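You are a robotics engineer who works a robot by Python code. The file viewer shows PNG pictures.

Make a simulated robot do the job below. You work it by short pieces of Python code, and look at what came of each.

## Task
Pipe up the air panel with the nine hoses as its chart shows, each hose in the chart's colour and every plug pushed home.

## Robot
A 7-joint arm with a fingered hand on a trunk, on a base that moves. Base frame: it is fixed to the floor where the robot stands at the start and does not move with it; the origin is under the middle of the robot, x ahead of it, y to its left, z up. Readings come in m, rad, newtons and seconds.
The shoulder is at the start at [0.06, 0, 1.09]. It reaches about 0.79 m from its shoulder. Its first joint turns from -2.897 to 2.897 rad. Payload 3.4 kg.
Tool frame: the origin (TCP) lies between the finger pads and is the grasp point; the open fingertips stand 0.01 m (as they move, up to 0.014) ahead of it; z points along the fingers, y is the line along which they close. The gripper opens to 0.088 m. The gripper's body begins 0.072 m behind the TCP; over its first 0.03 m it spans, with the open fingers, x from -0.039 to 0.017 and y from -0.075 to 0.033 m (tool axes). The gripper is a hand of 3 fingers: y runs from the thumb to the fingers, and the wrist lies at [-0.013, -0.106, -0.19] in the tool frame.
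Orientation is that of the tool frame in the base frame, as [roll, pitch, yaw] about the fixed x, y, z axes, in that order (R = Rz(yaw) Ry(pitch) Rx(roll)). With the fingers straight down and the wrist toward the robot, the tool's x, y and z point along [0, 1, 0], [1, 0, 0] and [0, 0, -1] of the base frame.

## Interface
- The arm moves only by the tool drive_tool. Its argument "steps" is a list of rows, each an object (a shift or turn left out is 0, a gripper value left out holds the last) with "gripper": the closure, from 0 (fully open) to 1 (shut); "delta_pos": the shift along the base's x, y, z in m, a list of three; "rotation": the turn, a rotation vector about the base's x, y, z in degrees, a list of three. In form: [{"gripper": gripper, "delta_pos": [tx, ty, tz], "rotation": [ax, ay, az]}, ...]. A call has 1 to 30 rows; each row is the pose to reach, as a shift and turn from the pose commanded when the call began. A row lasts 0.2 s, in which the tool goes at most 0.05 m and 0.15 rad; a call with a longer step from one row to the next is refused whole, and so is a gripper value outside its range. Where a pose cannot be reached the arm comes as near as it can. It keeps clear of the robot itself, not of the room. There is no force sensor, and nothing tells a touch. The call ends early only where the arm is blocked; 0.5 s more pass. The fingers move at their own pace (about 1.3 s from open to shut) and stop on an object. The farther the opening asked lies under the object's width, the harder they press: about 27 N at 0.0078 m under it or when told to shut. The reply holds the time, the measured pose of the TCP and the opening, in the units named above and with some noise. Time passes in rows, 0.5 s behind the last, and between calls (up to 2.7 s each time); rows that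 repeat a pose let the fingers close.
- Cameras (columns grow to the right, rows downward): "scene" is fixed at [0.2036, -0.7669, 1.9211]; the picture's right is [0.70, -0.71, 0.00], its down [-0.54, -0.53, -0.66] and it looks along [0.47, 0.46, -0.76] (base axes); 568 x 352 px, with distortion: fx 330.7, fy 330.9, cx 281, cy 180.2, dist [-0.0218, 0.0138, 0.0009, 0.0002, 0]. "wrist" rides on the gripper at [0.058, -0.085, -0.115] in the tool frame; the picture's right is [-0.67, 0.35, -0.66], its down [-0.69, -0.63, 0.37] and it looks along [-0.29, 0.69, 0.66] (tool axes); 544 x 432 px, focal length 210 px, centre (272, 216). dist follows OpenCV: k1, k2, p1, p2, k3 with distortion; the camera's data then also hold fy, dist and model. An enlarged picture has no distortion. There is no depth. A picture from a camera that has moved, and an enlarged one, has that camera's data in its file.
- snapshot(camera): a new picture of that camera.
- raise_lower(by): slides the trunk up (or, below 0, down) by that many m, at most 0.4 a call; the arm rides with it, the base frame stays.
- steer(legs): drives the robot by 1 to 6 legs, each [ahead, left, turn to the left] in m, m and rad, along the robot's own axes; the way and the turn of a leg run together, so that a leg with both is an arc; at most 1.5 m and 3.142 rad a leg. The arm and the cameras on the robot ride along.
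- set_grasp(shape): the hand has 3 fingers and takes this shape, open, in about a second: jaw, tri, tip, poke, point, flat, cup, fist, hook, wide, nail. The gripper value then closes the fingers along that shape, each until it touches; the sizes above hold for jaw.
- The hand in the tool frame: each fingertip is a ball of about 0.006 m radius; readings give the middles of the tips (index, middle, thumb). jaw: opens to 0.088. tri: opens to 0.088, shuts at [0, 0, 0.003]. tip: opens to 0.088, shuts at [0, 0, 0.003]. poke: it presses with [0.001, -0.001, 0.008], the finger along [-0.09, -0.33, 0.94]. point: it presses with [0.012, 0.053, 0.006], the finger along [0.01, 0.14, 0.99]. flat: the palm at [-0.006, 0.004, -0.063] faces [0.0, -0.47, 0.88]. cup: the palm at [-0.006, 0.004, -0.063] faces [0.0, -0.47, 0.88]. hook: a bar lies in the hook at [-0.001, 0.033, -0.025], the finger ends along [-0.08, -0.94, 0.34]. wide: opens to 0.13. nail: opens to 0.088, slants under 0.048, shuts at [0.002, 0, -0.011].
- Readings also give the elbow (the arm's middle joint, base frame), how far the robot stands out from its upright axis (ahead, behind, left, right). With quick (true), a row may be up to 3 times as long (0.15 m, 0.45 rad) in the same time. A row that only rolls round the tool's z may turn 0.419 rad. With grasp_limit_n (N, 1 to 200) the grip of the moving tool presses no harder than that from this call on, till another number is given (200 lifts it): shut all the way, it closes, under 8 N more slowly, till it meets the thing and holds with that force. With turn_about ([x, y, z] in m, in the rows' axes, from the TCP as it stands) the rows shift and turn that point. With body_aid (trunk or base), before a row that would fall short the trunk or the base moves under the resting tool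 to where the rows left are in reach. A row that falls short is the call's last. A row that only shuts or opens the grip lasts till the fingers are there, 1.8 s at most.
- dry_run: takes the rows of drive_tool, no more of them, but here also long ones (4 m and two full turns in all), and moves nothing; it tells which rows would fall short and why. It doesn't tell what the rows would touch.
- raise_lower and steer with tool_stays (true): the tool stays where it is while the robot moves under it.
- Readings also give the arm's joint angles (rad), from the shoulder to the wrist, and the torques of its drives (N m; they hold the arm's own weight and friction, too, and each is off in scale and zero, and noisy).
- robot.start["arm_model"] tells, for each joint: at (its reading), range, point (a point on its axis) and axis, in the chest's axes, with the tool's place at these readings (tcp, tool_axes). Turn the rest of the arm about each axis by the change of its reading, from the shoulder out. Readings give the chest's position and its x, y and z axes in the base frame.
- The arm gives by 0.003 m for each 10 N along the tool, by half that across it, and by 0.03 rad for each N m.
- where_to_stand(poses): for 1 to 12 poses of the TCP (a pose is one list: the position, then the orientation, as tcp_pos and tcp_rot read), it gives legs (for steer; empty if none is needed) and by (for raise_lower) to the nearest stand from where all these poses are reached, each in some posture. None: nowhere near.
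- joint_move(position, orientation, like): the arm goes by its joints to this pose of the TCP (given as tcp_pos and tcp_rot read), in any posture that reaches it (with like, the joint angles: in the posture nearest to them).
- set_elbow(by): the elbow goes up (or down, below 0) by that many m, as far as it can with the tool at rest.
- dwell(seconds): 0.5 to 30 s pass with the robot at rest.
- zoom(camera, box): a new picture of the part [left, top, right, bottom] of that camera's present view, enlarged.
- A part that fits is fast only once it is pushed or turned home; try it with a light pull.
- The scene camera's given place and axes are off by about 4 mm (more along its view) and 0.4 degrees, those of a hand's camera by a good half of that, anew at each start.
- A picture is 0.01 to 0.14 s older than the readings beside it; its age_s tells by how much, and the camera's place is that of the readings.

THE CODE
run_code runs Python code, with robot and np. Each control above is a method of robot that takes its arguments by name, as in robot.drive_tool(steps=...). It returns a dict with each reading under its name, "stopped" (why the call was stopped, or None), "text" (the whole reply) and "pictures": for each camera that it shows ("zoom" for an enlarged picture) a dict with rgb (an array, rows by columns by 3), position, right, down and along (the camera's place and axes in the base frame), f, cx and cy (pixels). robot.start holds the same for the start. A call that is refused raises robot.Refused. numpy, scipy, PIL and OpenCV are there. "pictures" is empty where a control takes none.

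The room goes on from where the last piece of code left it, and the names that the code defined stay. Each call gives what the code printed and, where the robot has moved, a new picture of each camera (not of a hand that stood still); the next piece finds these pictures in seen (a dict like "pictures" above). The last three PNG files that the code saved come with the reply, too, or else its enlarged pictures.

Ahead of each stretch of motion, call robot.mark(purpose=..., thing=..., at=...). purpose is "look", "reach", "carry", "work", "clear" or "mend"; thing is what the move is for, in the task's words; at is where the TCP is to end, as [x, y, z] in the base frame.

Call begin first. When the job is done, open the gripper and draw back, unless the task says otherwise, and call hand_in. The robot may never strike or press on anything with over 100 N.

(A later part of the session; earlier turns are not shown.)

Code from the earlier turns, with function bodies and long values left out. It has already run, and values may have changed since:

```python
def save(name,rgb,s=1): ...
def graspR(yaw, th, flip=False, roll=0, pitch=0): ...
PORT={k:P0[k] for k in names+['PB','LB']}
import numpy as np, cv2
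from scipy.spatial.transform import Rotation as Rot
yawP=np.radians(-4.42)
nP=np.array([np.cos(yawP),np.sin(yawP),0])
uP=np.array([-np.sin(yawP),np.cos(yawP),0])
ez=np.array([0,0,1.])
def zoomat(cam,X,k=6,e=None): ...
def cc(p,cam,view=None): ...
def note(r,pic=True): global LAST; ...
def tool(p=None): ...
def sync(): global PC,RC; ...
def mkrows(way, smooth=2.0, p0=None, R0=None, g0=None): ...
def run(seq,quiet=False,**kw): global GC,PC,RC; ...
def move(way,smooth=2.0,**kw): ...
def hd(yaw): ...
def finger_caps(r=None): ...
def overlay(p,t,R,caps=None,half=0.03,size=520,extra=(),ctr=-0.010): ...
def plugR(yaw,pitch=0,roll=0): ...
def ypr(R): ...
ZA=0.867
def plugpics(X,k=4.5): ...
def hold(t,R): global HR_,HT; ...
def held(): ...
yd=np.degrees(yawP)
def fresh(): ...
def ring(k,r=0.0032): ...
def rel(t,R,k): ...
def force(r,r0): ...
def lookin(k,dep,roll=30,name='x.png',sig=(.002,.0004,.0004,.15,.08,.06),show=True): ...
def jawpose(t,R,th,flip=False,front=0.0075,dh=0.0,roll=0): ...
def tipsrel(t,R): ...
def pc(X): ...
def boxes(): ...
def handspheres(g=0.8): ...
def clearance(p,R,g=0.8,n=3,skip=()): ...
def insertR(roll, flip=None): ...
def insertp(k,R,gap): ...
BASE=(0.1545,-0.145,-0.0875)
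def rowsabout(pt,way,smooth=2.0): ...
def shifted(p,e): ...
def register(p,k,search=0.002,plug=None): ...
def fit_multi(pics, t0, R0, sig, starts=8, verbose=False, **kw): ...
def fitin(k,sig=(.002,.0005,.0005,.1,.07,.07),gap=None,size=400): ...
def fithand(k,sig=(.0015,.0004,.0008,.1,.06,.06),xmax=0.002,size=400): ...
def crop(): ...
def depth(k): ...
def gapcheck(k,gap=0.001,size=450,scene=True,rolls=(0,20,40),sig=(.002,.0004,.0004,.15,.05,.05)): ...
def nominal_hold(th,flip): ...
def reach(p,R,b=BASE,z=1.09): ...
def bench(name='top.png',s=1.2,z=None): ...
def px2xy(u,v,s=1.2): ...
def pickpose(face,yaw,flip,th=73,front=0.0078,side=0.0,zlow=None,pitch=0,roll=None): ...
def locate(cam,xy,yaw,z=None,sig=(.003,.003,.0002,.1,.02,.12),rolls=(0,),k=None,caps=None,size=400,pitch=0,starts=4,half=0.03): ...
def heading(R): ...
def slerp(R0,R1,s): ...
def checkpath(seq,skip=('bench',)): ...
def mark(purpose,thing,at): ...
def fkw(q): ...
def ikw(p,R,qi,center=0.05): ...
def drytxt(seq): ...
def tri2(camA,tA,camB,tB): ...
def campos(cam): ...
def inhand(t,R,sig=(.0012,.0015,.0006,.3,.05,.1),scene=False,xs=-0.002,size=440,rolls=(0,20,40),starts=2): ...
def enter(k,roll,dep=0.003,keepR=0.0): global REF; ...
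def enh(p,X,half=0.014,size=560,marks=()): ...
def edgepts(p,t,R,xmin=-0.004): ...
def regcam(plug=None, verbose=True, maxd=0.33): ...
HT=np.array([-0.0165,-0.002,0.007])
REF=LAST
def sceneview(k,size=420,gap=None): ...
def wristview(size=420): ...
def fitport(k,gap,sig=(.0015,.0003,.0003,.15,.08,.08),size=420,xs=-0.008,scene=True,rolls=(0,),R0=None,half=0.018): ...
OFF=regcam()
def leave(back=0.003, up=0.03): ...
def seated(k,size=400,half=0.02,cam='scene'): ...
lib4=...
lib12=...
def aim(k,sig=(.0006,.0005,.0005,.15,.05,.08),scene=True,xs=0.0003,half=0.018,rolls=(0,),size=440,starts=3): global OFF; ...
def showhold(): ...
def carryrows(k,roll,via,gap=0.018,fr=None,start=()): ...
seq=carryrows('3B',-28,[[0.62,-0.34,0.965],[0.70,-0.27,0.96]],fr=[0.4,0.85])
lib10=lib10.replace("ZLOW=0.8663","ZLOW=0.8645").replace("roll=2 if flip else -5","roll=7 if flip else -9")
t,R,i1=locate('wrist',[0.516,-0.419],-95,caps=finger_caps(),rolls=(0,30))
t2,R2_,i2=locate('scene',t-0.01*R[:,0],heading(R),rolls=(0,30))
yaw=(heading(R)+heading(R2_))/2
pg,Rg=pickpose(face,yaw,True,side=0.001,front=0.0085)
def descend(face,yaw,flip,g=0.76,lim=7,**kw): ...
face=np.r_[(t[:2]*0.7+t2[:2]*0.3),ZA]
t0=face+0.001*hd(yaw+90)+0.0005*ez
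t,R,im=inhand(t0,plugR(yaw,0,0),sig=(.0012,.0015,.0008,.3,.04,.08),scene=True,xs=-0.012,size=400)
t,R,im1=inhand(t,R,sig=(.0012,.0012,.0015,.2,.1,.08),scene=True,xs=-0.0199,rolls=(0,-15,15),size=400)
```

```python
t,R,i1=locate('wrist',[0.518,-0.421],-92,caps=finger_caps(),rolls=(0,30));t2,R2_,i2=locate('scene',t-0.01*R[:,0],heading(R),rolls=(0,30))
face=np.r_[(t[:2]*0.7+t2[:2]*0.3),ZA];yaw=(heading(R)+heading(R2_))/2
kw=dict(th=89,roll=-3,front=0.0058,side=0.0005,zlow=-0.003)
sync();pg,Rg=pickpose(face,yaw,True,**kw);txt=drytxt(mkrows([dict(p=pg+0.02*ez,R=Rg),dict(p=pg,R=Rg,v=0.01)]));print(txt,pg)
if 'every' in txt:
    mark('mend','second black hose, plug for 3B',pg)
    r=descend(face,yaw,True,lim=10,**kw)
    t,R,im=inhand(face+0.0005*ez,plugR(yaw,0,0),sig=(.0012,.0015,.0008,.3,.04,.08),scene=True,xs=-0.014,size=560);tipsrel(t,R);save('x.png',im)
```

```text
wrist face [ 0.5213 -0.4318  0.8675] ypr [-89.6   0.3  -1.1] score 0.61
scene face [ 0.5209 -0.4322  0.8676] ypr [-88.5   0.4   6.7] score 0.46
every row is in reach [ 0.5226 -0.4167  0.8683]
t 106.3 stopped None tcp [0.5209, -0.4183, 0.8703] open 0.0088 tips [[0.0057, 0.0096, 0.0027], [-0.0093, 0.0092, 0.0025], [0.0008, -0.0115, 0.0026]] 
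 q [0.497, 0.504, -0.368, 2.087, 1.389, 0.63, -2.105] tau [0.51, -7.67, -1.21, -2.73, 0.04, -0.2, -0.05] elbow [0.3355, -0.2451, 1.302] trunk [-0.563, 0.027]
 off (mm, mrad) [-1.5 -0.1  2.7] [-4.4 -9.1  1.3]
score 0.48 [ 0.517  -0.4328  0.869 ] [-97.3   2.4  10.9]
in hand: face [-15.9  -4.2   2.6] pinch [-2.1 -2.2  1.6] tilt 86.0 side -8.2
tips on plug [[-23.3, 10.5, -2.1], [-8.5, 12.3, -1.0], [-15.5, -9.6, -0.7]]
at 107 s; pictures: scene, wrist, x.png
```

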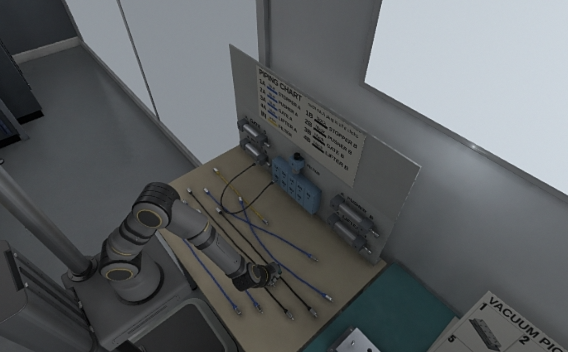

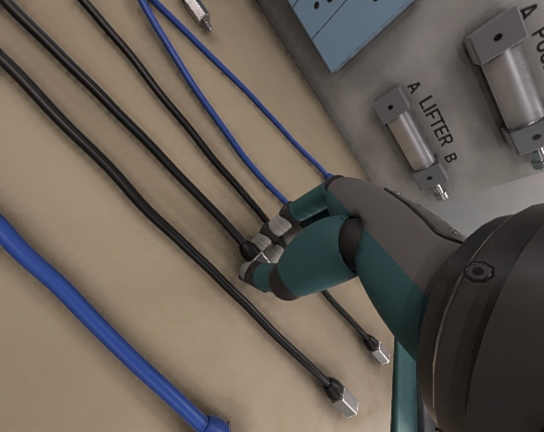

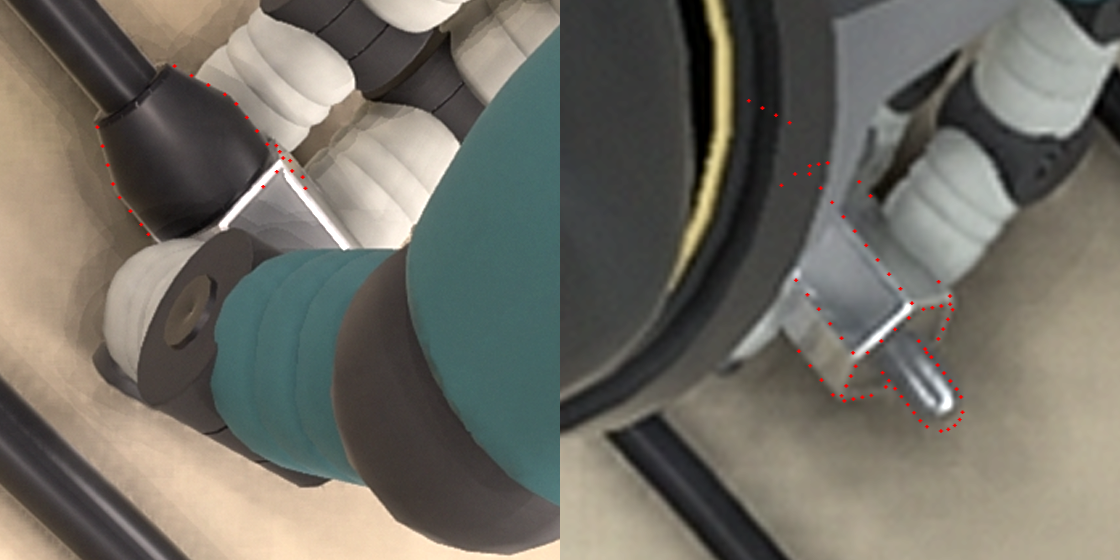

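```python
mark('carry','second black hose, plug for 3B',PORT['3B']-0.017*nP)
r=move([dict(p=PC+0.012*ez,v=0.006),dict(p=PC+[0.015,0.012,0.04],R=graspR(yaw+6,78,True),v=0.018)],1.5)
t,R=held();t,R,im1=inhand(t,R,sig=(.0012,.0012,.0015,.2,.1,.08),scene=True,xs=-0.014,rolls=(0,-15,15),size=560);tipsrel(t,R)
save('x.png',im1)
```

```text
t 108.2 stopped None tcp [0.5363, -0.4062, 0.9081] open 0.0088 tips [[0.0057, 0.0096, 0.0027], [-0.0103, 0.0088, 0.0044], [0.0008, -0.0115, 0.0026]] 
 q [0.449, 0.326, -0.332, 2.203, 1.478, 0.51, -2.33] tau [-0.08, -8.55, -0.21, -3.26, 0.27, 0.19, -0.01] elbow [0.3057, -0.2196, 1.3281] trunk [-0.563, 0.027]
 off (mm, mrad) [-1.8 -1.  -0.3] [-1.2 -4.2  2.9]
score 0.61 [ 0.5341 -0.4217  0.9109] [-90.8 -15.   20.1]
in hand: face [-15.9  -3.7   0.4] pinch [-2.1 -1.8  1.1] tilt 93.0 side -7.6
tips on plug [[-23.3, 10.3, -0.8], [-7.4, 11.7, -3.3], [-15.7, -9.9, -1.7]]
at 108 s; pictures: scene, wrist, x.png
```

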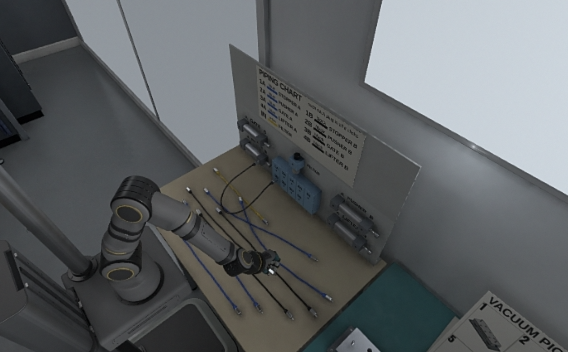

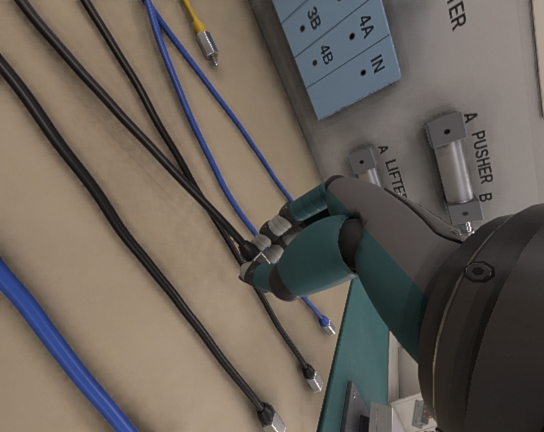

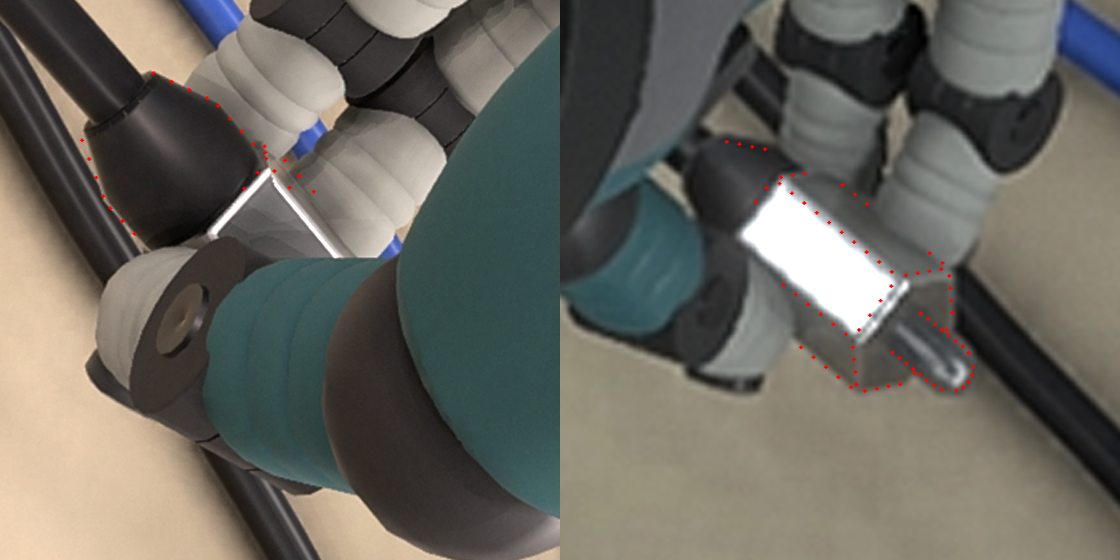

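```python
lib14=r'''
def axisT(tilt,side,flip):
    t,s=np.radians([tilt,side]);return np.array([(-1 if flip else 1)*np.sin(t)*np.cos(s),np.sin(s),np.cos(t)*np.cos(s)])
def rotto(a,b):
    ax=np.cross(a,b);s=np.linalg.norm(ax);return Rot.from_rotvec(ax/s*np.arctan2(s,a@b)).as_matrix() if s>1e-9 else np.eye(3)
def finalR(th,roll,side=None):
    a=HR_[:,0];flip=a[0]<0
    if side is None: side=np.degrees(np.arcsin(a[1]))
    R=graspR(np.degrees(yawP),th,flip,roll);return rotto(R@axisT(th,side,flip),nP)@R
def pivT():
    # the point of the plug's axis level with the thumb and index
    a=HR_[:,0];s=(HT[0]-0.002)/a[0];return HT-s*a,s
def homep(k,R):
    pv,s=pivT();return PORT[k]-nP*s-R@pv
def carryrows(k,th,roll,via,out=0.008,fr=None,start=(),side=None):
    Ri=finalR(th,roll,side);ball=HT+HR_[:,0]*0.0075;p_in=PORT[k]-nP*(out+0.0025)-Ri@ball
    print('at home',clearance(homep(k,Ri),Ri),'reach %.3f'%reach(homep(k,Ri)+0.006*nP,Ri,BASE,LAST['chest position'][2]))
    fr=fr or list(np.linspace(0,1,len(via)+2)[1:-1])
    return mkrows(list(start)+[dict(p=p,R=slerp(RC,Ri,f),v=0.036) for p,f in zip(via,fr)]+[dict(p=p_in-0.025*nP+0.008*ez,R=Ri,v=0.03),dict(p=p_in,v=0.011)])
'''
open('lib14.py','w').write(lib14);exec(lib14)
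sync()
for th in(68,71):
    for ro in(-20,-28,-36):
        Ri=finalR(th,ro);print(th,ro,clearance(homep('3B',Ri),Ri),round(reach(homep('3B',Ri)+0.006*nP,Ri),3))
seq=carryrows('3B',69,-30,[[0.62,-0.34,0.965],[0.70,-0.27,0.955]],fr=[0.4,0.85])
if checkpath(seq):
    r=run(seq);t,R,im=aim('3B',size=520,rolls=(0,-15,15),sig=(.0006,.0005,.0005,.15,.1,.1));save('x.png',im)
```

```text
68 -20 [('finger-valve', 5.5), ('flange-filter', 8.7), ('thumb-valve', 9.3)] 0.55
68 -28 [('finger-valve', 5.5), ('flange-filter', 8.4), ('thumb-valve', 9.3)] 0.547
68 -36 [('finger-valve', 5.5), ('flange-filter', 8.8), ('thumb-valve', 9.3)] 0.545
71 -20 [('flange-filter', 2.5), ('finger-valve', 4.9), ('palm-valve', 5.5)] 0.559
71 -28 [('flange-filter', 2.5), ('finger-valve', 4.9), ('palm-valve', 5.5)] 0.556
71 -36 [('flange-filter', 3.1), ('palm-valve', 4.7), ('finger-valve', 4.9)] 0.554
at home [('finger-valve', 5.3), ('flange-filter', 6.5), ('palm-valve', 8.3)] reach 0.549
17 rows; least clearance (16, ('finger-valve', 20.0)) every row is in reach
t 112.1 stopped None tcp [0.7738, -0.2413, 0.9227] open 0.0073 tips [[0.0057, 0.0096, 0.0027], [-0.0093, 0.0078, 0.0031], [-0.0004, -0.0122, 0.0032]] 
 q [-0.028, 0.915, -0.222, 1.058, 0.436, 1.026, -2.173] tau [0.3, -13.52, -0.62, -5.0, 0.15, -0.07, -0.01] elbow [0.4393, -0.1708, 1.2216] trunk [-0.563, 0.027]
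 off (mm, mrad) [0.7 0.8 0.1] [-1.2  1.  -1.9]
reg [('4A', 0.97), ('4B', 0.97)] res 0.0 hand shift (in,left,up) [-0.7  0.3  0. ]
score 0.58 roll -7
in hand: face [-15.9  -4.    1.6] pinch [-2.  -2.2  1.7] tilt 90.6 side -7.3
tip to 3B: in -7.6 left 0.7 up -0.2 | axis left 10.2 up 18.5 deg
at 112 s; pictures: scene, wrist, x.png
```

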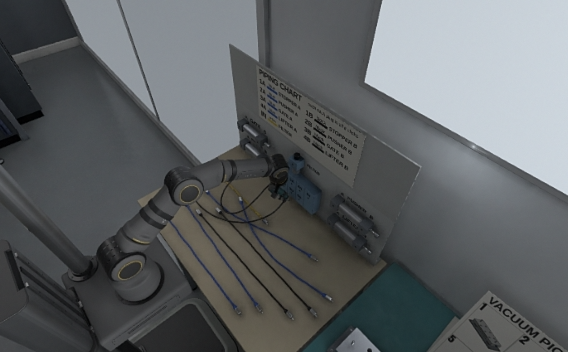

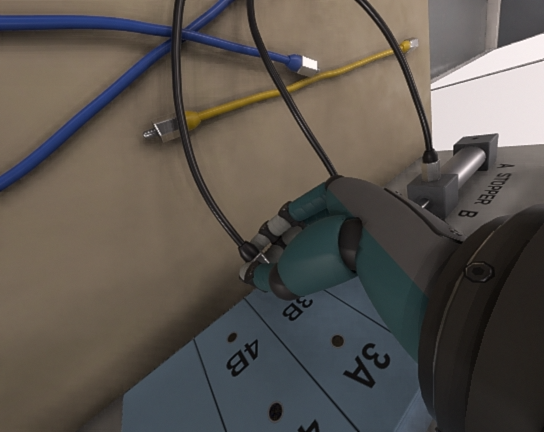

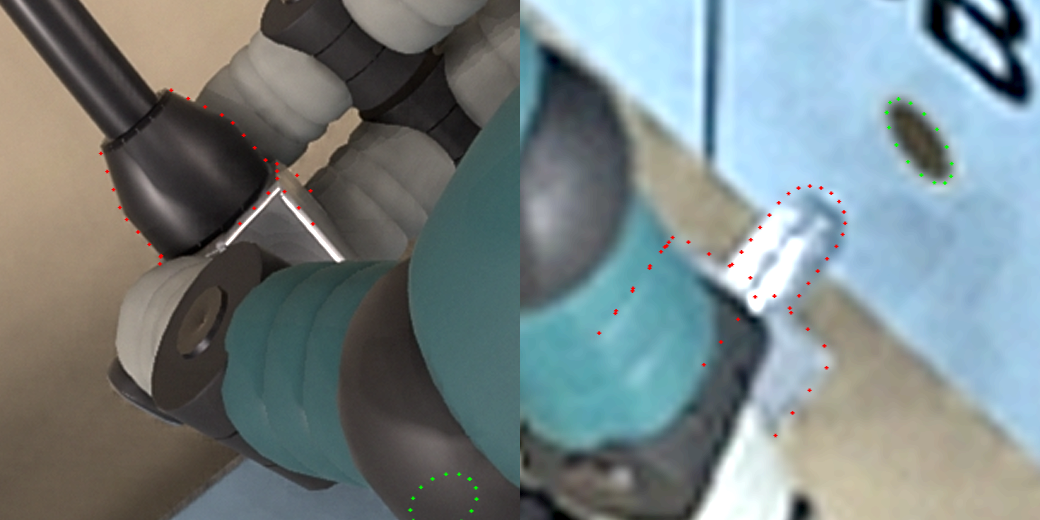

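```python
lib15=r'''
def seatlever(k,d0=0.0012,d1=0.0028,over=0.0,lim=8,dR=None,n=6):
    global REF
    REF=LAST;t,R=held();t=t+OFF;a0=R[:,0];pv,s=pivT();L=s+0.0075;tp,Rt=tool();P0=tp+OFF+Rt@pv;C0=PC+RC@pv
    cmd=lambda P:C0+(P-P0)
    up=a0-nP*(a0@nP);ang=np.arctan2(np.linalg.norm(up),a0@nP);up/=np.linalg.norm(up)+1e-9
    way=[dict(p=cmd(PORT[k]-0.004*nP+0.0003*up-L*a0),v=0.004),dict(p=cmd(PORT[k]+d0*nP+0.0003*up-L*a0),v=0.003)]
    m=max(2,int(round(n*ang/0.4)))
    for f in np.linspace(0,1,m+1)[1:]:
        al=ang*(1-f)-np.radians(over)*f;way.append(dict(p=cmd(PORT[k]+(d0+(d1-d0)*f)*nP-L*(np.cos(al)*nP+np.sin(al)*up)),v=0.003,R=RC if dR is None else slerp(RC,dR@RC,f)))
    seq=rowsabout(pv,way,1);r=run(seq+[seq[-1]],grasp_limit_n=lim)
    tp,Rt=tool();hold(tp+Rt@pv+s*nP,rotto(a0,nP)@R)
    return r
def fitport(k,gap,sig=(.0012,.0003,.0003,.15,.08,.08),size=420,xs=-0.008,scene=True,rolls=(0,),half=0.018,reg=True):
    global OFF
    t,R=held();R=plugR(yd,0,ypr(R)[2]);t0=PORT[k]-R[:,0]*gap;fl=HR_[0,0]<0
    if reg: OFF=regcam(plug=(t0,R))
    pw=shifted(cc(zoomat('wrist',t0-(0.014 if fl else 0.004)*nP,5),'wrist'),OFF);ps=cc(zoomat('scene',t0,6),'scene');caps=[(o+OFF,r_) for o,r_ in finger_caps()]
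    t,R,sc=fit_multi([pw,ps] if scene else [pw],t0,R,sig,starts=4,caps=caps,xmin=[-1,xs],N=220,mask=lambda P:P[:,0]<max(gap-0.002,0.0001),rolls=np.radians(rolls),piv=min(gap+0.001,0.0075))
    print('score %.2f gap %.1f roll %.0f'%(sc,(PORT[k]-t)@nP*1e3,ypr(R)[2]),end=' ');rel(t,R,k);hold(t-OFF,R);showhold();tipsrel(t-OFF,R);ex=[(ring(k,0.0034),(0,255,0))]
    return np.hstack([overlay(pw,t,R,caps,size=size,half=0.024,ctr=-0.014 if fl else -0.004,extra=ex),enh(ps,PORT[k]-0.008*nP,half=half,size=size,marks=ex+[(edgepts(ps,t,R,-0.012),(255,0,0))])])
'''
open('lib15.py','w').write(lib15);exec(lib15)
mark('work','second black hose, plug into 3B',homep('3B',RC))
r=seatlever('3B',over=2);print('force',force(r,REF))
save('x.png',fitport('3B',0.0068,size=520,rolls=(0,15)))
```

```text
t 114.0 stopped None tcp [0.7849, -0.2379, 0.9316] open 0.008 tips [[0.0057, 0.0096, 0.0027], [-0.0079, 0.0089, 0.0041], [0.0007, -0.0111, 0.0028]] 
 q [-0.026, 0.963, -0.222, 0.941, 0.426, 1.089, -2.135] tau [-0.65, -16.72, -0.49, -6.69, 0.39, -0.95, -0.11] elbow [0.4455, -0.1722, 1.2095] trunk [-0.563, 0.027]
 off (mm, mrad) [-0.7 -0.4 -1.2] [-1.2  5.1 -1.8]
force [3.3 0.8 3.9]
reg [('4A', 0.95), ('4B', 0.96)] res 0.0 hand shift (in,left,up) [0.2 0.7 0.2]
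score 0.34 gap 6.3 roll -8 tip to 3B: in 3.7 left 0.2 up 0.3 | axis left 0.3 up 3.3 deg
in hand: face [-13.9  -3.4   7.4] pinch [-0.7 -1.2  3.2] tilt 72.4 side -9.0
tips on plug [[-21.9, 7.7, -6.1], [-8.5, 10.3, -4.4], [-13.9, -8.7, 4.9]]
at 114 s; pictures: scene, wrist, x.png
```

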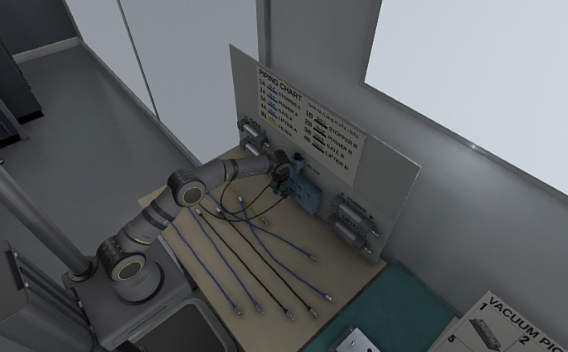

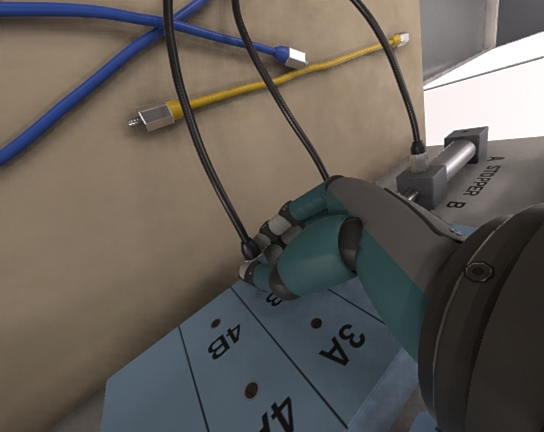

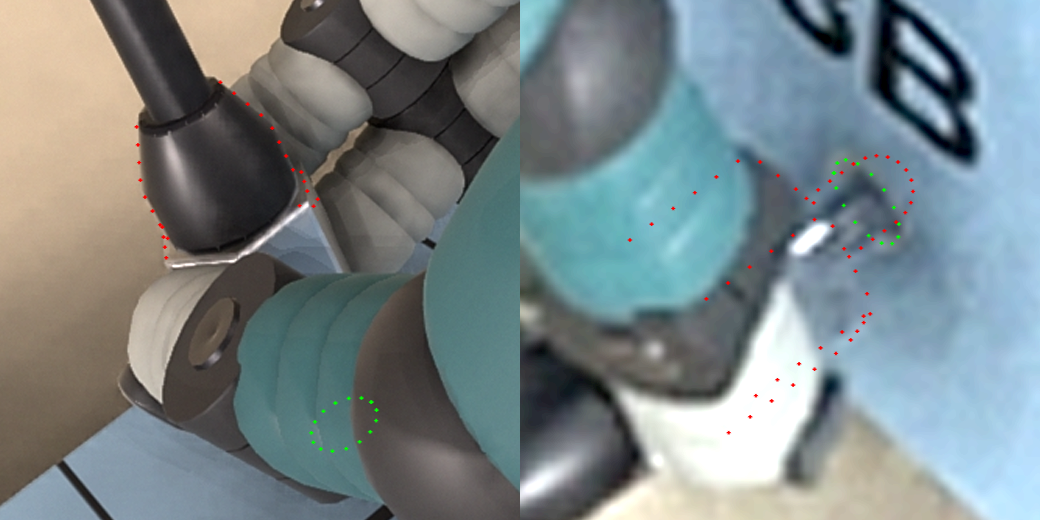

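```python
def push(k,dist=0.011,lat=0.003,lim=22,fix=1.0):
    t,R=held();a=R[:,0];pv,s=pivT();c=(a-nP*(a@nP))*(s+0.0075)*fix
    y=-RC[:,1];y=y-nP*(y@nP);y/=np.linalg.norm(y);p0=PC.copy()
    way=[dict(p=p0+0.0015*nP+c,v=0.002,n=1),dict(p=p0+0.007*nP+c+lat*y,v=0.0024),dict(p=p0+dist*nP+c+lat*y,v=0.0024)]
    seq=mkrows(way,1);r=run(seq+[seq[-1]],grasp_limit_n=lim);print('force',force(r,REF));return r
r=push('3B')
save('x.png',fitport('3B',0.002,size=520,sig=(.0025,.0003,.0003,.15,.06,.06)))
```

```text
t 115.7 stopped None tcp [0.7915, -0.2382, 0.9344] open 0.0079 tips [[0.0057, 0.0096, 0.0027], [-0.0058, 0.0085, 0.0027], [0.0045, -0.0103, 0.0024]] 
 q [-0.014, 1.019, -0.222, 0.834, 0.422, 1.148, -2.114] tau [1.06, -19.32, -1.28, -10.56, 0.37, -3.7, -0.51] elbow [0.4511, -0.1744, 1.1994] trunk [-0.563, 0.027]
 off (mm, mrad) [-5.3  3.3 -0.6] [ 2.8 11.6 -0.5]
force [15.9 -2.1  5.2]
reg [('4A', 0.96), ('4B', 0.97)] res 0.0 hand shift (in,left,up) [0.4 0.2 0.3]
score 0.38 gap 2.8 roll -5 tip to 3B: in 7.1 left 0.2 up 0.0 | axis left -2.4 up -1.6 deg
in hand: face [-10.6  -1.5   8.6] pinch [2.1 0.7 3.2] tilt 67.0 side -9.2
tips on plug [[-18.9, 6.6, -4.9], [-8.3, 9.4, -1.3], [-14.7, -9.9, 5.6]]
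at 116 s; pictures: scene, wrist, x.png
```

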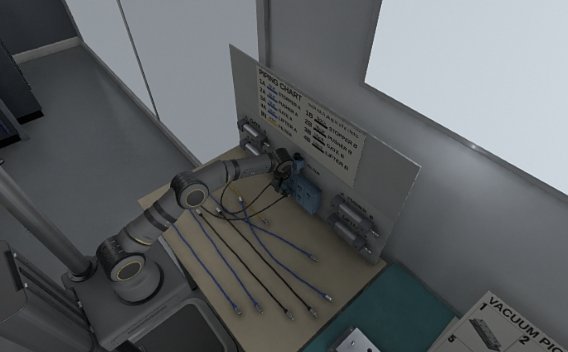

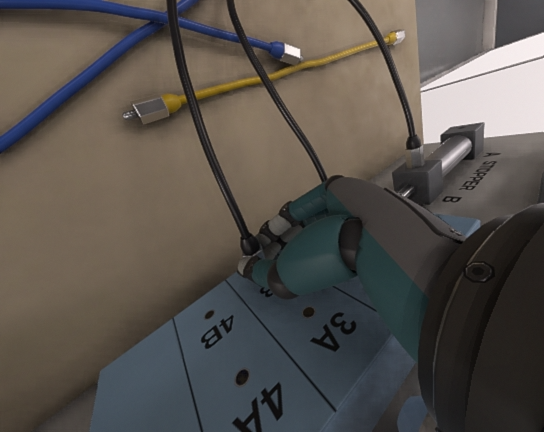

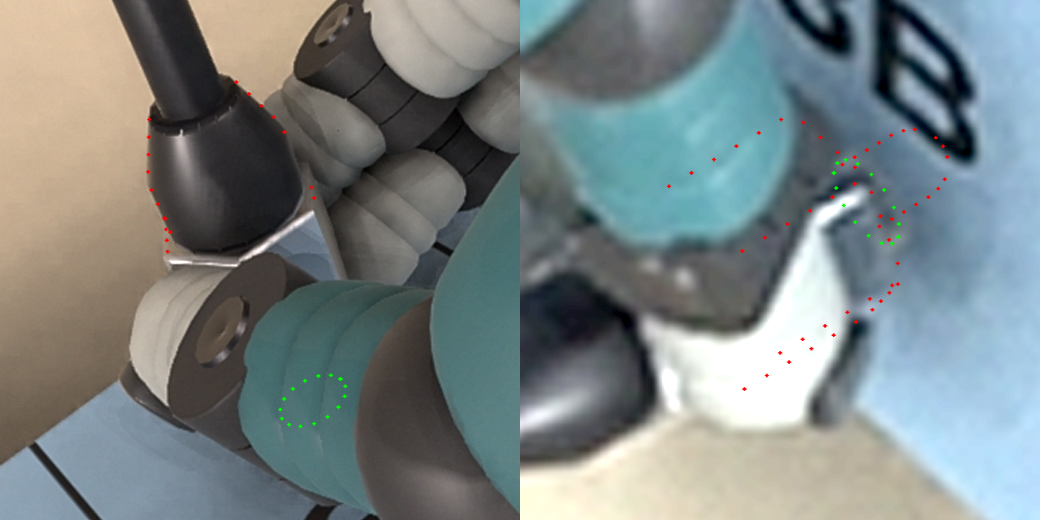

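```python
r=move([dict(p=PC+0.005*nP-0.0007*ez-0.0003*uP,v=0.0024),dict(n=1)],1,grasp_limit_n=25);print('force',force(r,REF))
save('x.png',fitport('3B',0.0005,size=520,sig=(.0015,.0003,.0003,.15,.06,.06)))
```

```text
t 116.8 stopped None tcp [0.7961, -0.2389, 0.9372] open 0.0078 tips [[0.006, 0.0099, 0.0044], [-0.0069, 0.0094, 0.0028], [0.0045, -0.0103, 0.0024]] 
 q [-0.007, 1.051, -0.22, 0.771, 0.422, 1.171, -2.103] tau [1.77, -15.87, -2.1, -8.45, -0.05, -3.65, -0.46] elbow [0.4553, -0.1799, 1.1911] trunk [-0.563, 0.027]
 off (mm, mrad) [-3.8  3.8  2. ] [ 4.   6.  -0.1]
force [16.2 -3.8 -0.6]
reg [('4A', 0.97), ('4B', 0.97)] res 0.0 hand shift (in,left,up) [-0.3  0.2  0.2]
score 0.52 gap 1.2 roll -12 tip to 3B: in 8.8 left 0.2 up 0.0 | axis left 0.9 up 0.0 deg
in hand: face [-6.  -0.7  9.6] pinch [7.  1.  4.8] tilt 69.8 side -7.0
tips on plug [[-14.3, 8.1, -3.8], [-2.8, 11.8, 0.9], [-11.1, -8.1, 8.1]]
at 117 s; pictures: scene, wrist, x.png
```

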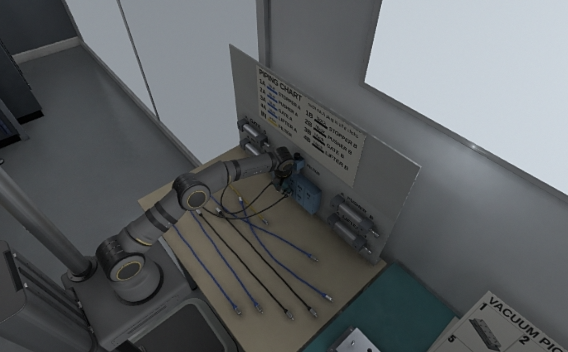

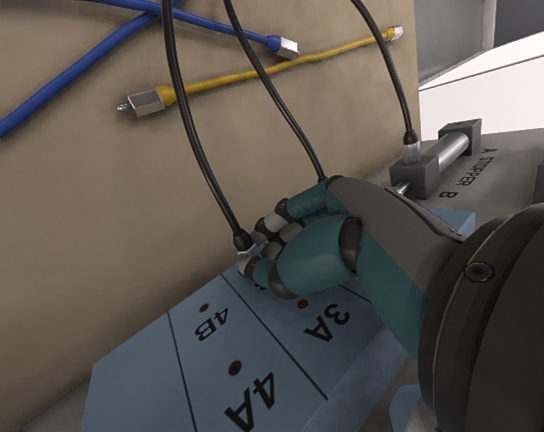

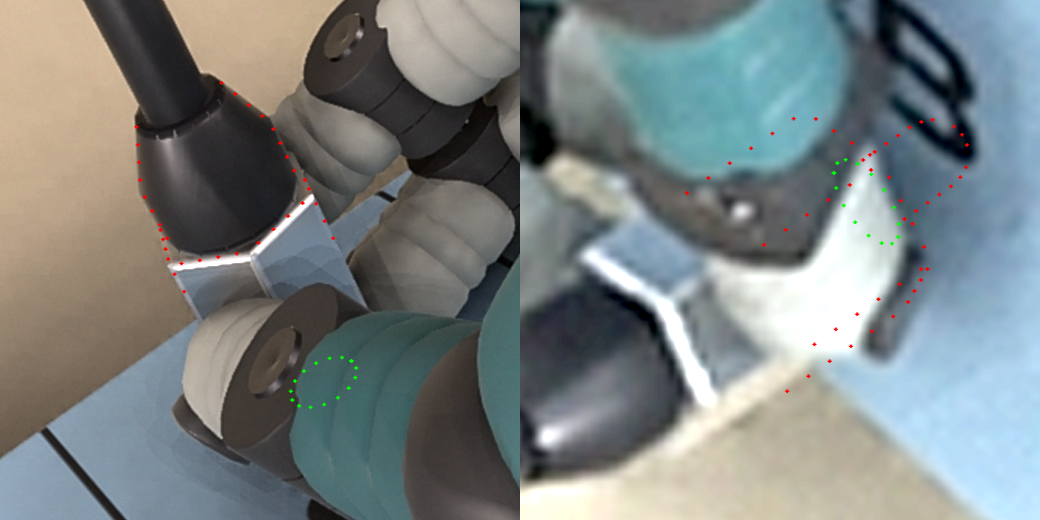

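```python
p1=PC-0.006*nP+0.003*uP-0.003*ez
r=move([dict(p=p1,v=0.003),dict(p=p1-0.007*nP,v=0.003),dict(n=1)],1,grasp_limit_n=15);print('force',force(r,REF))
save('x.png',fitport('3B',0.001,size=520,sig=(.002,.0003,.0003,.15,.06,.06),xs=-0.03))
```

```text
t 118.8 stopped None tcp [0.7932, -0.2378, 0.9341] open 0.0077 tips [[0.0032, 0.0098, 0.0027], [-0.0095, 0.0071, 0.0028], [0.0006, -0.0114, 0.0018]] 
 q [-0.021, 0.981, -0.216, 0.902, 0.422, 1.096, -2.128] tau [0.27, -11.33, -0.4, -1.64, -0.03, 1.55, 0.24] elbow [0.4502, -0.1734, 1.2066] trunk [-0.563, 0.027]
 off (mm, mrad) [3.6 1.1 1.5] [ -3.3 -10.2  -0.8]
force [-7.7  0.5 -2.4]
reg [('4A', 0.97), ('4B', 0.97)] res 0.0 hand shift (in,left,up) [ 0.3 -0.2  0.8]
score 0.52 gap 3.5 roll -11 tip to 3B: in 6.5 left -0.4 up 0.2 | axis left -0.9 up 3.1 deg
in hand: face [-8.6 -2.9  8.7] pinch [ 4.5 -0.6  4.2] tilt 70.8 side -9.6
tips on plug [[-15.0, 9.9, -3.6], [-2.7, 11.3, 0.3], [-9.4, -7.1, 8.1]]
at 119 s; pictures: scene, wrist, x.png
```

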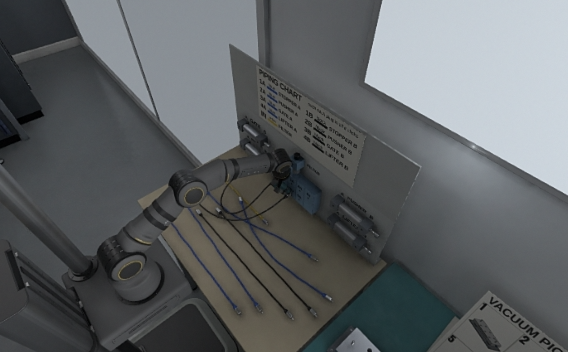

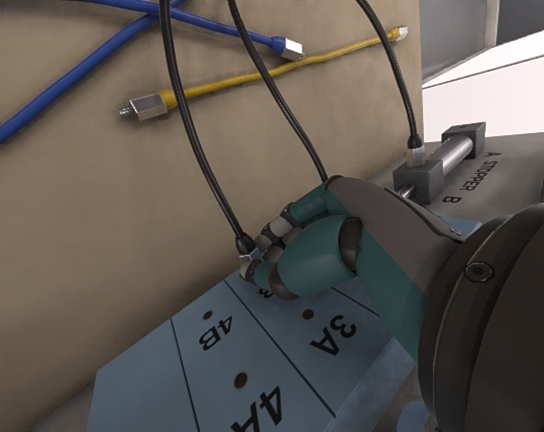

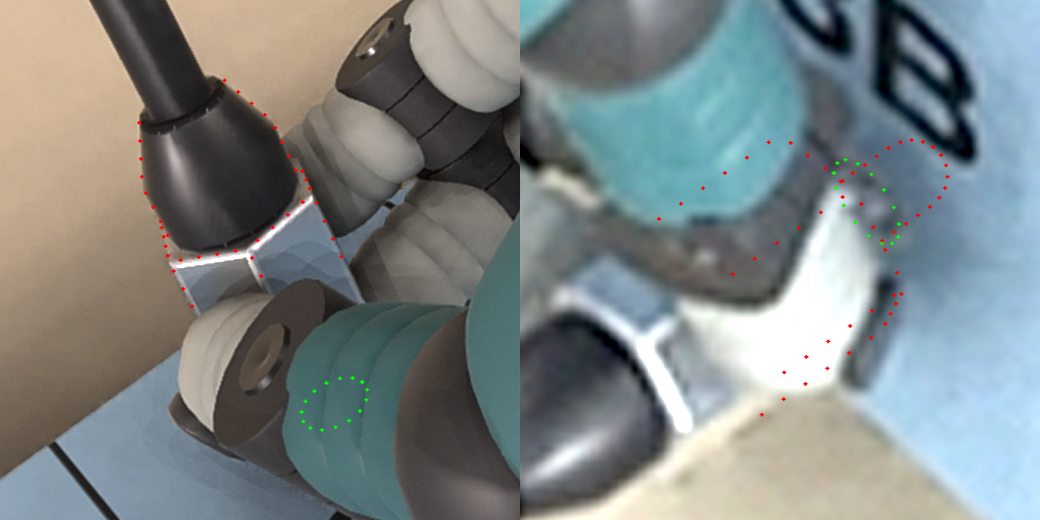

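```python
lib16=r'''
def regrip(k,xface=0.0205,zp=2.2e-3,g=0.80):
    # move the open fingers so the hex face lies xface ahead of the tool's middle plane
    t,R=held();gap=(PORT[k]-t-OFF)@nP;tp,Rt=tool();a=Rt.T@nP;sg=np.sign(a[0])
    want=np.array([0,-0.0015,zp])+a*(xface/abs(a[0]));face=PORT[k]-gap*nP-OFF
    d=face-(tp+Rt@want);off=tp-PC;p1=PC+off*0.8+d;print('regrip shift',(np.array([d@nP,d@uP,d[2]])*1e3).round(1))
    seq=[(PC+off*0.8,RC,g)]+mkrows([dict(p=p1,v=0.004)],1,p0=PC+off*0.8,g0=g);seq+=[(p1,RC,g),(p1,RC,1.0)]
    r=run(seq,grasp_limit_n=200);hold(face,rotto(R[:,0],nP)@R);return r
def pushw(k,dist=0.012,lat=0.003,wig=0.0012,lim=200,fix=0.0,turns=1.5,n=11):
    t,R=held();a=R[:,0];pv,s=pivT();c=(a-nP*(a@nP))*(s+0.0075)*fix
    y=-RC[:,1];y=y-nP*(y@nP);y/=np.linalg.norm(y);w=np.cross(nP,y);p0=PC.copy();seq=[]
    for i in range(1,n+1):
        f=i/n;d=dist*min(1,f*1.25);amp=wig*np.clip((f-0.3)/0.2,0,1)*np.clip((1-f)/0.15,0,1);ph=2*np.pi*turns*(f-0.3)/0.7
        seq.append((p0+d*nP+c*min(1,f*4)+lat*min(1,d/0.007)*y+amp*(np.cos(ph)*y+np.sin(ph)*w),RC,1.0))
    r=run(seq,grasp_limit_n=lim);print('force',force(r,REF));return r
'''
open('lib16.py','w').write(lib16);exec(lib16)
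mark('mend','second black hose, plug into 3B',PC)
r=regrip('3B');i1=fitport('3B',0.0035,size=400,xs=-0.004)
r=pushw('3B',0.0125,fix=1.0);i2=fitport('3B',0.0008,size=400,xs=-0.004,sig=(.002,.0003,.0003,.15,.06,.06))
save('x.png',np.hstack([i1,i2]))
```

```text
regrip shift [-11.8  -1.3  -2.2]
t 121.7 stopped None tcp [0.7799, -0.2381, 0.933] open 0.0068 tips [[0.0046, 0.0085, 0.003], [-0.0099, 0.0074, 0.0017], [0.0006, -0.009, 0.0029]] 
 q [-0.026, 0.929, -0.213, 1.002, 0.419, 1.061, -2.145] tau [-0.19, -13.06, -0.48, -4.18, 0.19, -0.31, -0.07] elbow [0.4418, -0.1732, 1.219] trunk [-0.563, 0.027]
 off (mm, mrad) [ 1.2 -0.1  2.4] [ 1.3 -1.4 -1.5]
reg [('4A', 0.94), ('4B', 0.96)] res 0.1 hand shift (in,left,up) [-0.6  0.7 -0.4]
score 0.47 gap 4.7 roll -14 tip to 3B: in 5.3 left -0.0 up -0.2 | axis left 1.0 up -1.8 deg
in hand: face [-19.4  -4.6  10.9] pinch [-6.5 -3.2  5.7] tilt 67.9 side -5.7
tips on plug [[-26.4, 8.3, -6.7], [-13.4, 11.8, -1.1], [-21.0, -5.7, 3.2]]
t 124.2 stopped None tcp [0.7854, -0.2377, 0.9318] open 0.0049 tips [[0.0066, 0.0109, 0.0039], [-0.0113, 0.0061, 0.0029], [0.0054, -0.0068, 0.0013]] 
 q [-0.016, 0.99, -0.211, 0.892, 0.414, 1.121, -2.124] tau [0.65, -17.0, -1.55, -9.57, 0.34, -4.79, -0.51] elbow [0.4512, -0.1735, 1.2053] trunk [-0.563, 0.027]
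 off (mm, mrad) [-6.1  4.5  2.8] [ 2.5 12.8  3.2]
force [21.3 -2.6 -0.9]
reg [('4A', 0.95), ('4B', 0.96)] res 0.0 hand shift (in,left,up) [-0.8 -0.8 -0.8]
score 0.62 gap 4.4 roll -13 tip to 3B: in 5.6 left -0.0 up 0.1 | axis left -0.5 up 0.3 deg
in hand: face [-15.3  -4.    9.6] pinch [-2.3 -1.9  4.8] tilt 69.6 side -8.7
tips on plug [[-24.5, 8.7, -7.6], [-7.5, 10.3, -0.3], [-21.6, -5.0, 3.5]]
at 124 s; pictures: scene, wrist, x.png
```

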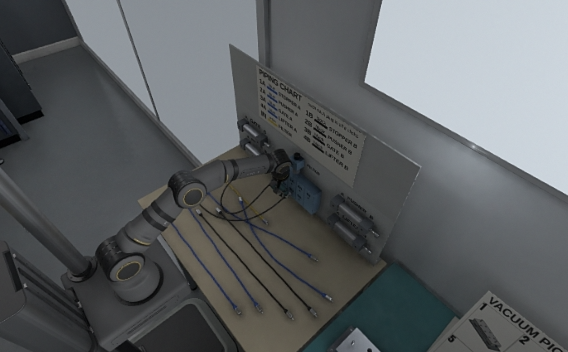

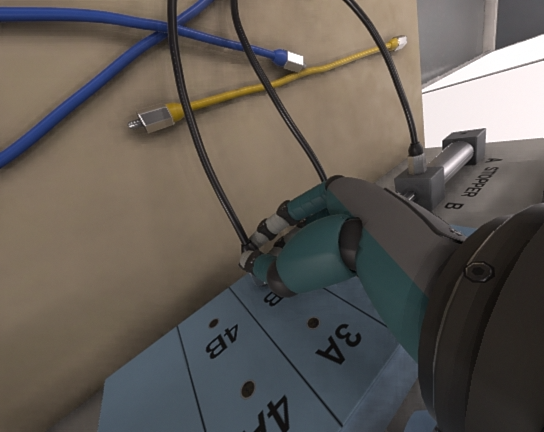

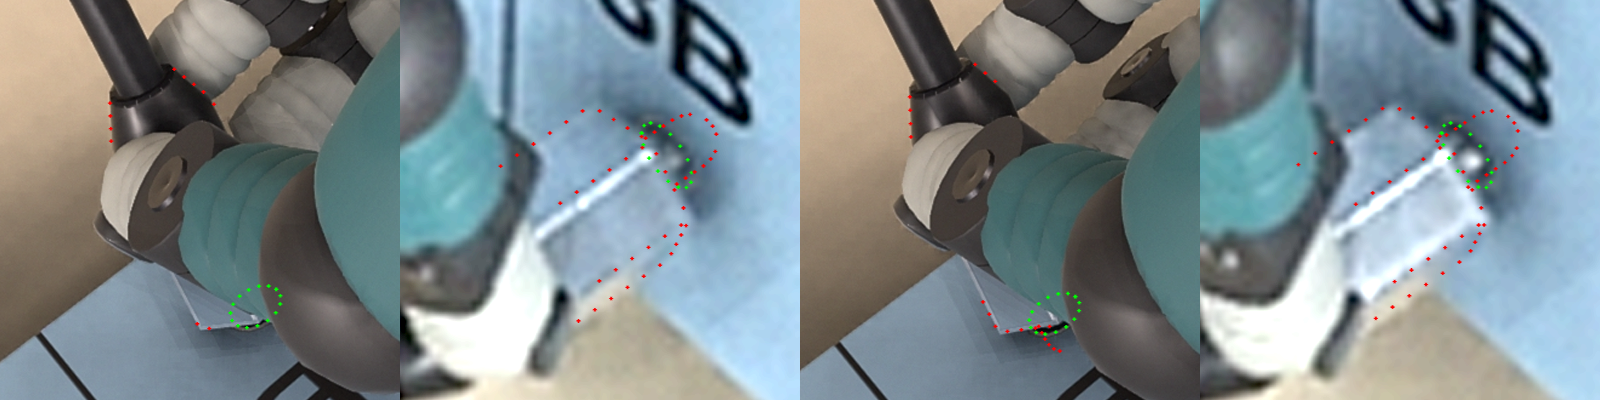

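```python
tp,Rt=tool();p1=PC+(tp-PC)*0.85-0.003*nP
r=run(mkrows([dict(p=p1,v=0.004)],1)+[(p1,RC,0.79),(p1+0.003*RC[:,2]-0.001*nP,RC,0.79),(p1+0.003*RC[:,2]-0.001*nP,RC,0.79)])
save('x.png',fitport('3B',0.0045,size=520,xs=-0.008))
```

```text
t 126.3 stopped None tcp [0.7838, -0.236, 0.933] open 0.02 tips [[0.0049, 0.0152, 0.0034], [-0.0092, 0.0164, 0.003], [0.0002, -0.0152, 0.0019]] 
 q [-0.023, 0.951, -0.208, 0.96, 0.414, 1.079, -2.133] tau [0.37, -13.49, -0.45, -4.67, 0.16, -0.17, -0.03] elbow [0.4449, -0.1721, 1.2146] trunk [-0.563, 0.027]
 off (mm, mrad) [1.  1.3 1.7] [-1.4 -0.3 -1.6]
reg [('4A', 0.95), ('4B', 0.96)] res 0.0 hand shift (in,left,up) [-0.   0.4 -0.1]
score 0.35 gap 3.3 roll -15 tip to 3B: in 6.7 left 0.1 up 0.3 | axis left -0.6 up 2.2 deg
in hand: face [-16.5  -4.7  10.2] pinch [-3.4 -2.5  5.6] tilt 70.6 side -9.1
tips on plug [[-25.3, 13.6, -8.6], [-12.5, 19.0, -5.8], [-16.6, -10.4, 8.6]]
at 126 s; pictures: scene, wrist, x.png
```

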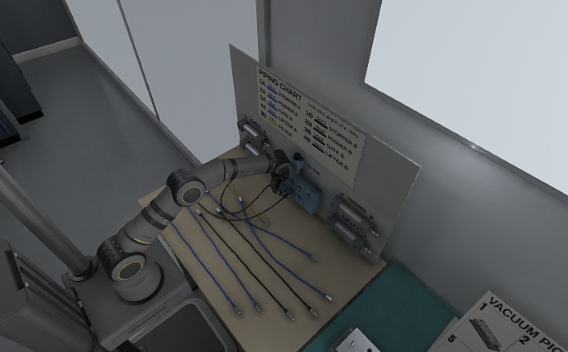

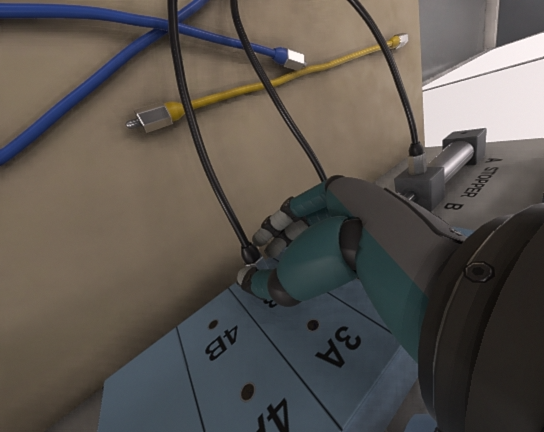

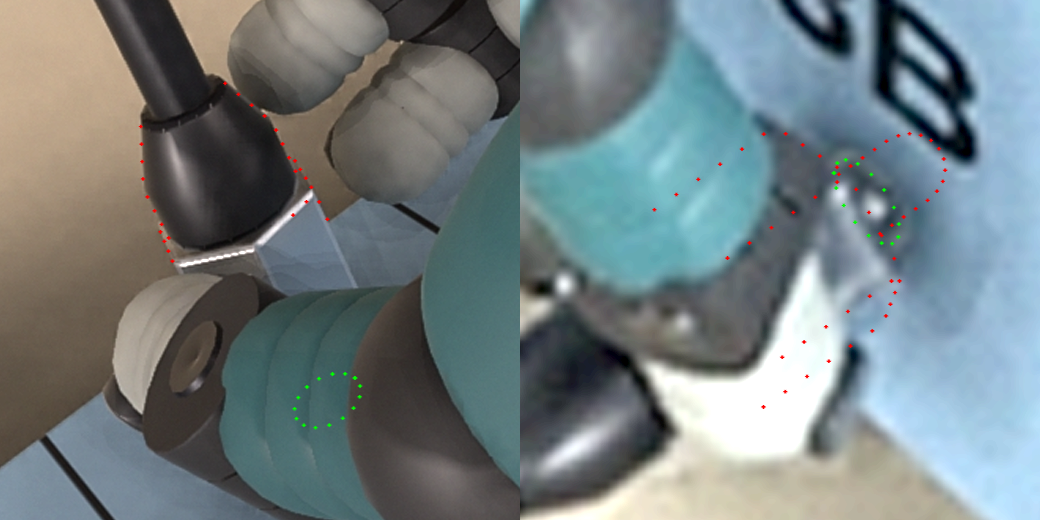

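```python
im0=fitport('3B',0.0045,size=400,xs=-0.008,sig=(.0002,.0002,.0002,.15,.08,.08),reg=False)
t,R=held();tp,Rt=tool();a=HR_[:,0];want=np.array([0,-0.0015,0.0018])+a*(0.0185/abs(a[0]));d=t-(tp+Rt@want);print('shift',(np.array([d@nP,d@uP,d[2]])*1e3).round(1))
p1=PC+d*1.1
r=run(mkrows([dict(p=p1,v=0.003)],1)+[(p1,RC,0.79),(p1,RC,1.0)],grasp_limit_n=15);hold(t,R);REF=r
r=move([dict(p=PC-0.004*nP,v=0.002),dict(n=1)],1);print('pull force',force(r,REF))
r=move([dict(p=PC-0.02*nP,v=0.005),dict(n=1)],1)
t,R,im=aim('3B',size=400,sig=(.0012,.001,.001,.15,.1,.1),xs=-0.008);save('x.png',np.hstack([im0,im]))
```

```text
score 0.32 gap 4.5 roll -12 tip to 3B: in 5.5 left 0.0 up -0.1 | axis left -0.0 up -1.5 deg
in hand: face [-15.4  -4.8   9.7] pinch [-2.5 -3.2  4.4] tilt 67.7 side -6.7
tips on plug [[-23.4, 14.1, -10.4], [-10.7, 19.3, -6.8], [-16.0, -10.0, 7.3]]
shift [-2.7 -1.8 -0.5]
t 128.3 stopped None tcp [0.7818, -0.2393, 0.9313] open 0.0106 tips [[0.0044, 0.0097, 0.003], [-0.0089, 0.0106, 0.0028], [0.0005, -0.0101, 0.0021]] 
 q [-0.021, 0.939, -0.208, 0.983, 0.415, 1.068, -2.142] tau [0.33, -14.29, -0.87, -4.57, 0.12, -0.27, -0.03] elbow [0.4426, -0.1724, 1.2165] trunk [-0.563, 0.027]
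 off (mm, mrad) [1.1 2.5 1.1] [-1.3  0.  -2. ]
t 129.8 stopped None tcp [0.7791, -0.2377, 0.9319] open 0.0078 tips [[0.0045, 0.0089, 0.0037], [-0.0084, 0.0096, 0.0033], [0.0005, -0.01, 0.0021]] 
 q [-0.023, 0.92, -0.204, 1.019, 0.415, 1.051, -2.149] tau [0.54, -12.75, -1.1, -3.21, -0.12, 0.66, 0.1] elbow [0.4428, -0.1736, 1.2236] trunk [-0.563, 0.027]
 off (mm, mrad) [3.8 0.6 0.7] [-0.7 -0.7 -1.4]
pull force [-4.2 -0.2 -1.2]
t 131.7 stopped None tcp [0.758, -0.2367, 0.9324] open 0.0002 tips [[0.0047, 0.0023, 0.0027], [-0.0093, 0.0014, 0.0034], [-0.0013, -0.0052, 0.0029]] 
 q [-0.03, 0.82, -0.199, 1.19, 0.414, 0.984, -2.18] tau [0.52, -11.96, -1.05, -3.78, -0.06, 0.01, 0.02] elbow [0.4261, -0.1694, 1.2424] trunk [-0.563, 0.027]
 off (mm, mrad) [1.  0.7 1.3] [-0.2 -0.7  1. ]
reg [('4A', 0.96), ('3A', 0.97), ('4B', 0.97)] res 0.0 hand shift (in,left,up) [0.3 0.4 0.4]
score 0.34 roll -5
in hand: face [-20.2  -5.1   8.7] pinch [-6.8 -3.6  4.9] tilt 74.1 side -6.2
tip to 3B: in -16.9 left -0.3 up 2.5 | axis left 3.7 up 3.8 deg
at 132 s; pictures: scene, wrist, x.png
```

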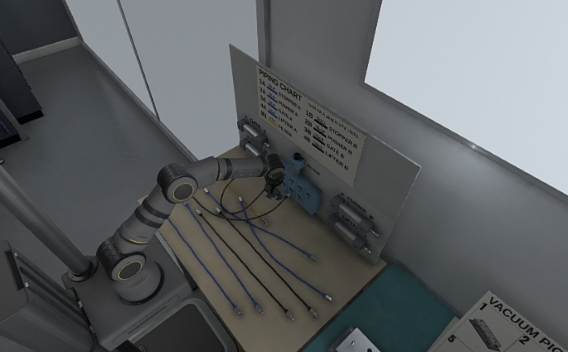

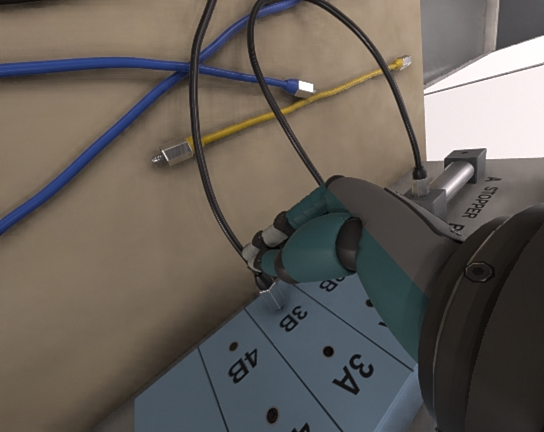

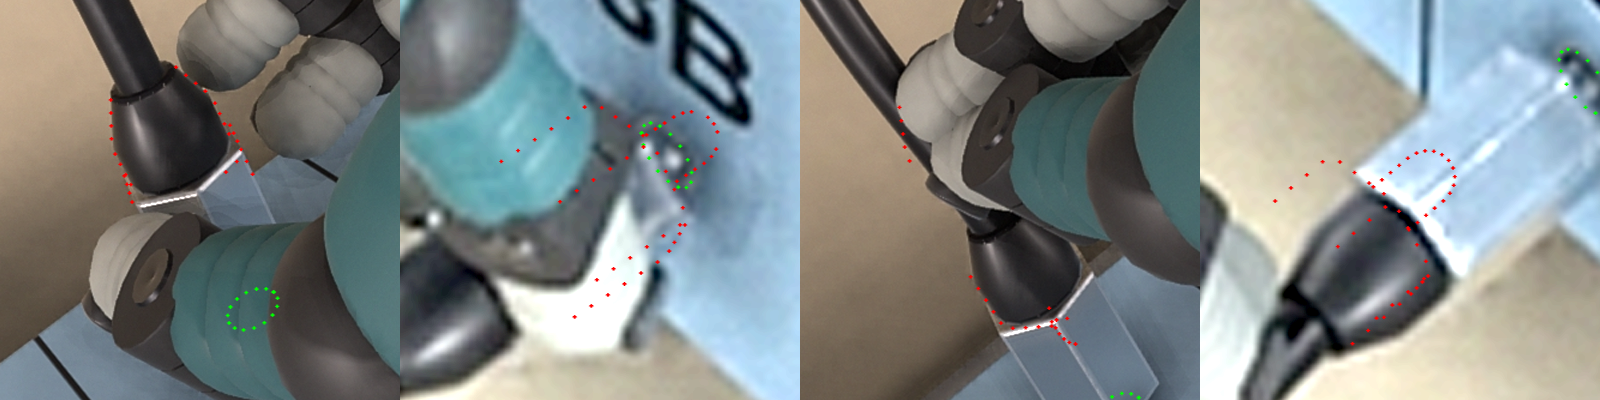

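```python
fresh();OFF=regcam()
def seated2(k,gap,size=400,wrist=True,half=0.022,scene=True):
    ps=cc(zoomat('scene',PORT[k]-0.014*nP,6),'scene');pw=shifted(cc(zoomat('wrist',PORT[k]-0.014*nP,5),'wrist'),OFF);caps=[(o+OFF,r_) for o,r_ in finger_caps()]
    pics=([pw] if wrist else [])+([ps] if scene else [])
    t,R,sc=fit_multi(pics,PORT[k]-gap*nP,plugR(yd),(.002,.0002,.0002,.1,.07,.07),starts=4,N=220,rolls=np.radians([0,20,40]),caps=caps if wrist else None,mask=lambda P:P[:,0]<0.0001,piv=0.004)
    print(k,'score %.2f gap %.1f'%(sc,(PORT[k]-t)@nP*1e3),end=' ');rel(t,R,k);out=[]
    for p in pics:
        E=edgepts(p,t,R,-1);out.append(enh(p,PORT[k]-0.014*nP,half,size,marks=[(E[(E-t)@R[:,0]<0.0001][::2],(255,0,0)),(ring(k,0.0034),(0,255,0))]))
    return np.hstack(out)
a=seated2('3B',0.004,520);b=seated2('SB',0.001,520);c=seated2('1B',0.001,520,wrist=False)
save('x.png',np.hstack([a,c]));save('y.png',b)
```

```text
reg [('4A', 0.96), ('3A', 0.97), ('4B', 0.96)] res 0.0 hand shift (in,left,up) [0.3 0.4 0.4]
3B score 0.60 gap 3.8 tip to 3B: in 6.1 left 0.2 up 0.5 | axis left 3.2 up 6.6 deg
SB score 0.26 gap -0.3 tip to SB: in 10.3 left -0.1 up 0.0 | axis left -0.6 up 1.9 deg
1B score 0.27 gap -2.7 tip to 1B: in 12.7 left -0.1 up -0.4 | axis left 0.1 up -3.8 deg
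at 132 s; pictures: x.png, y.png
```

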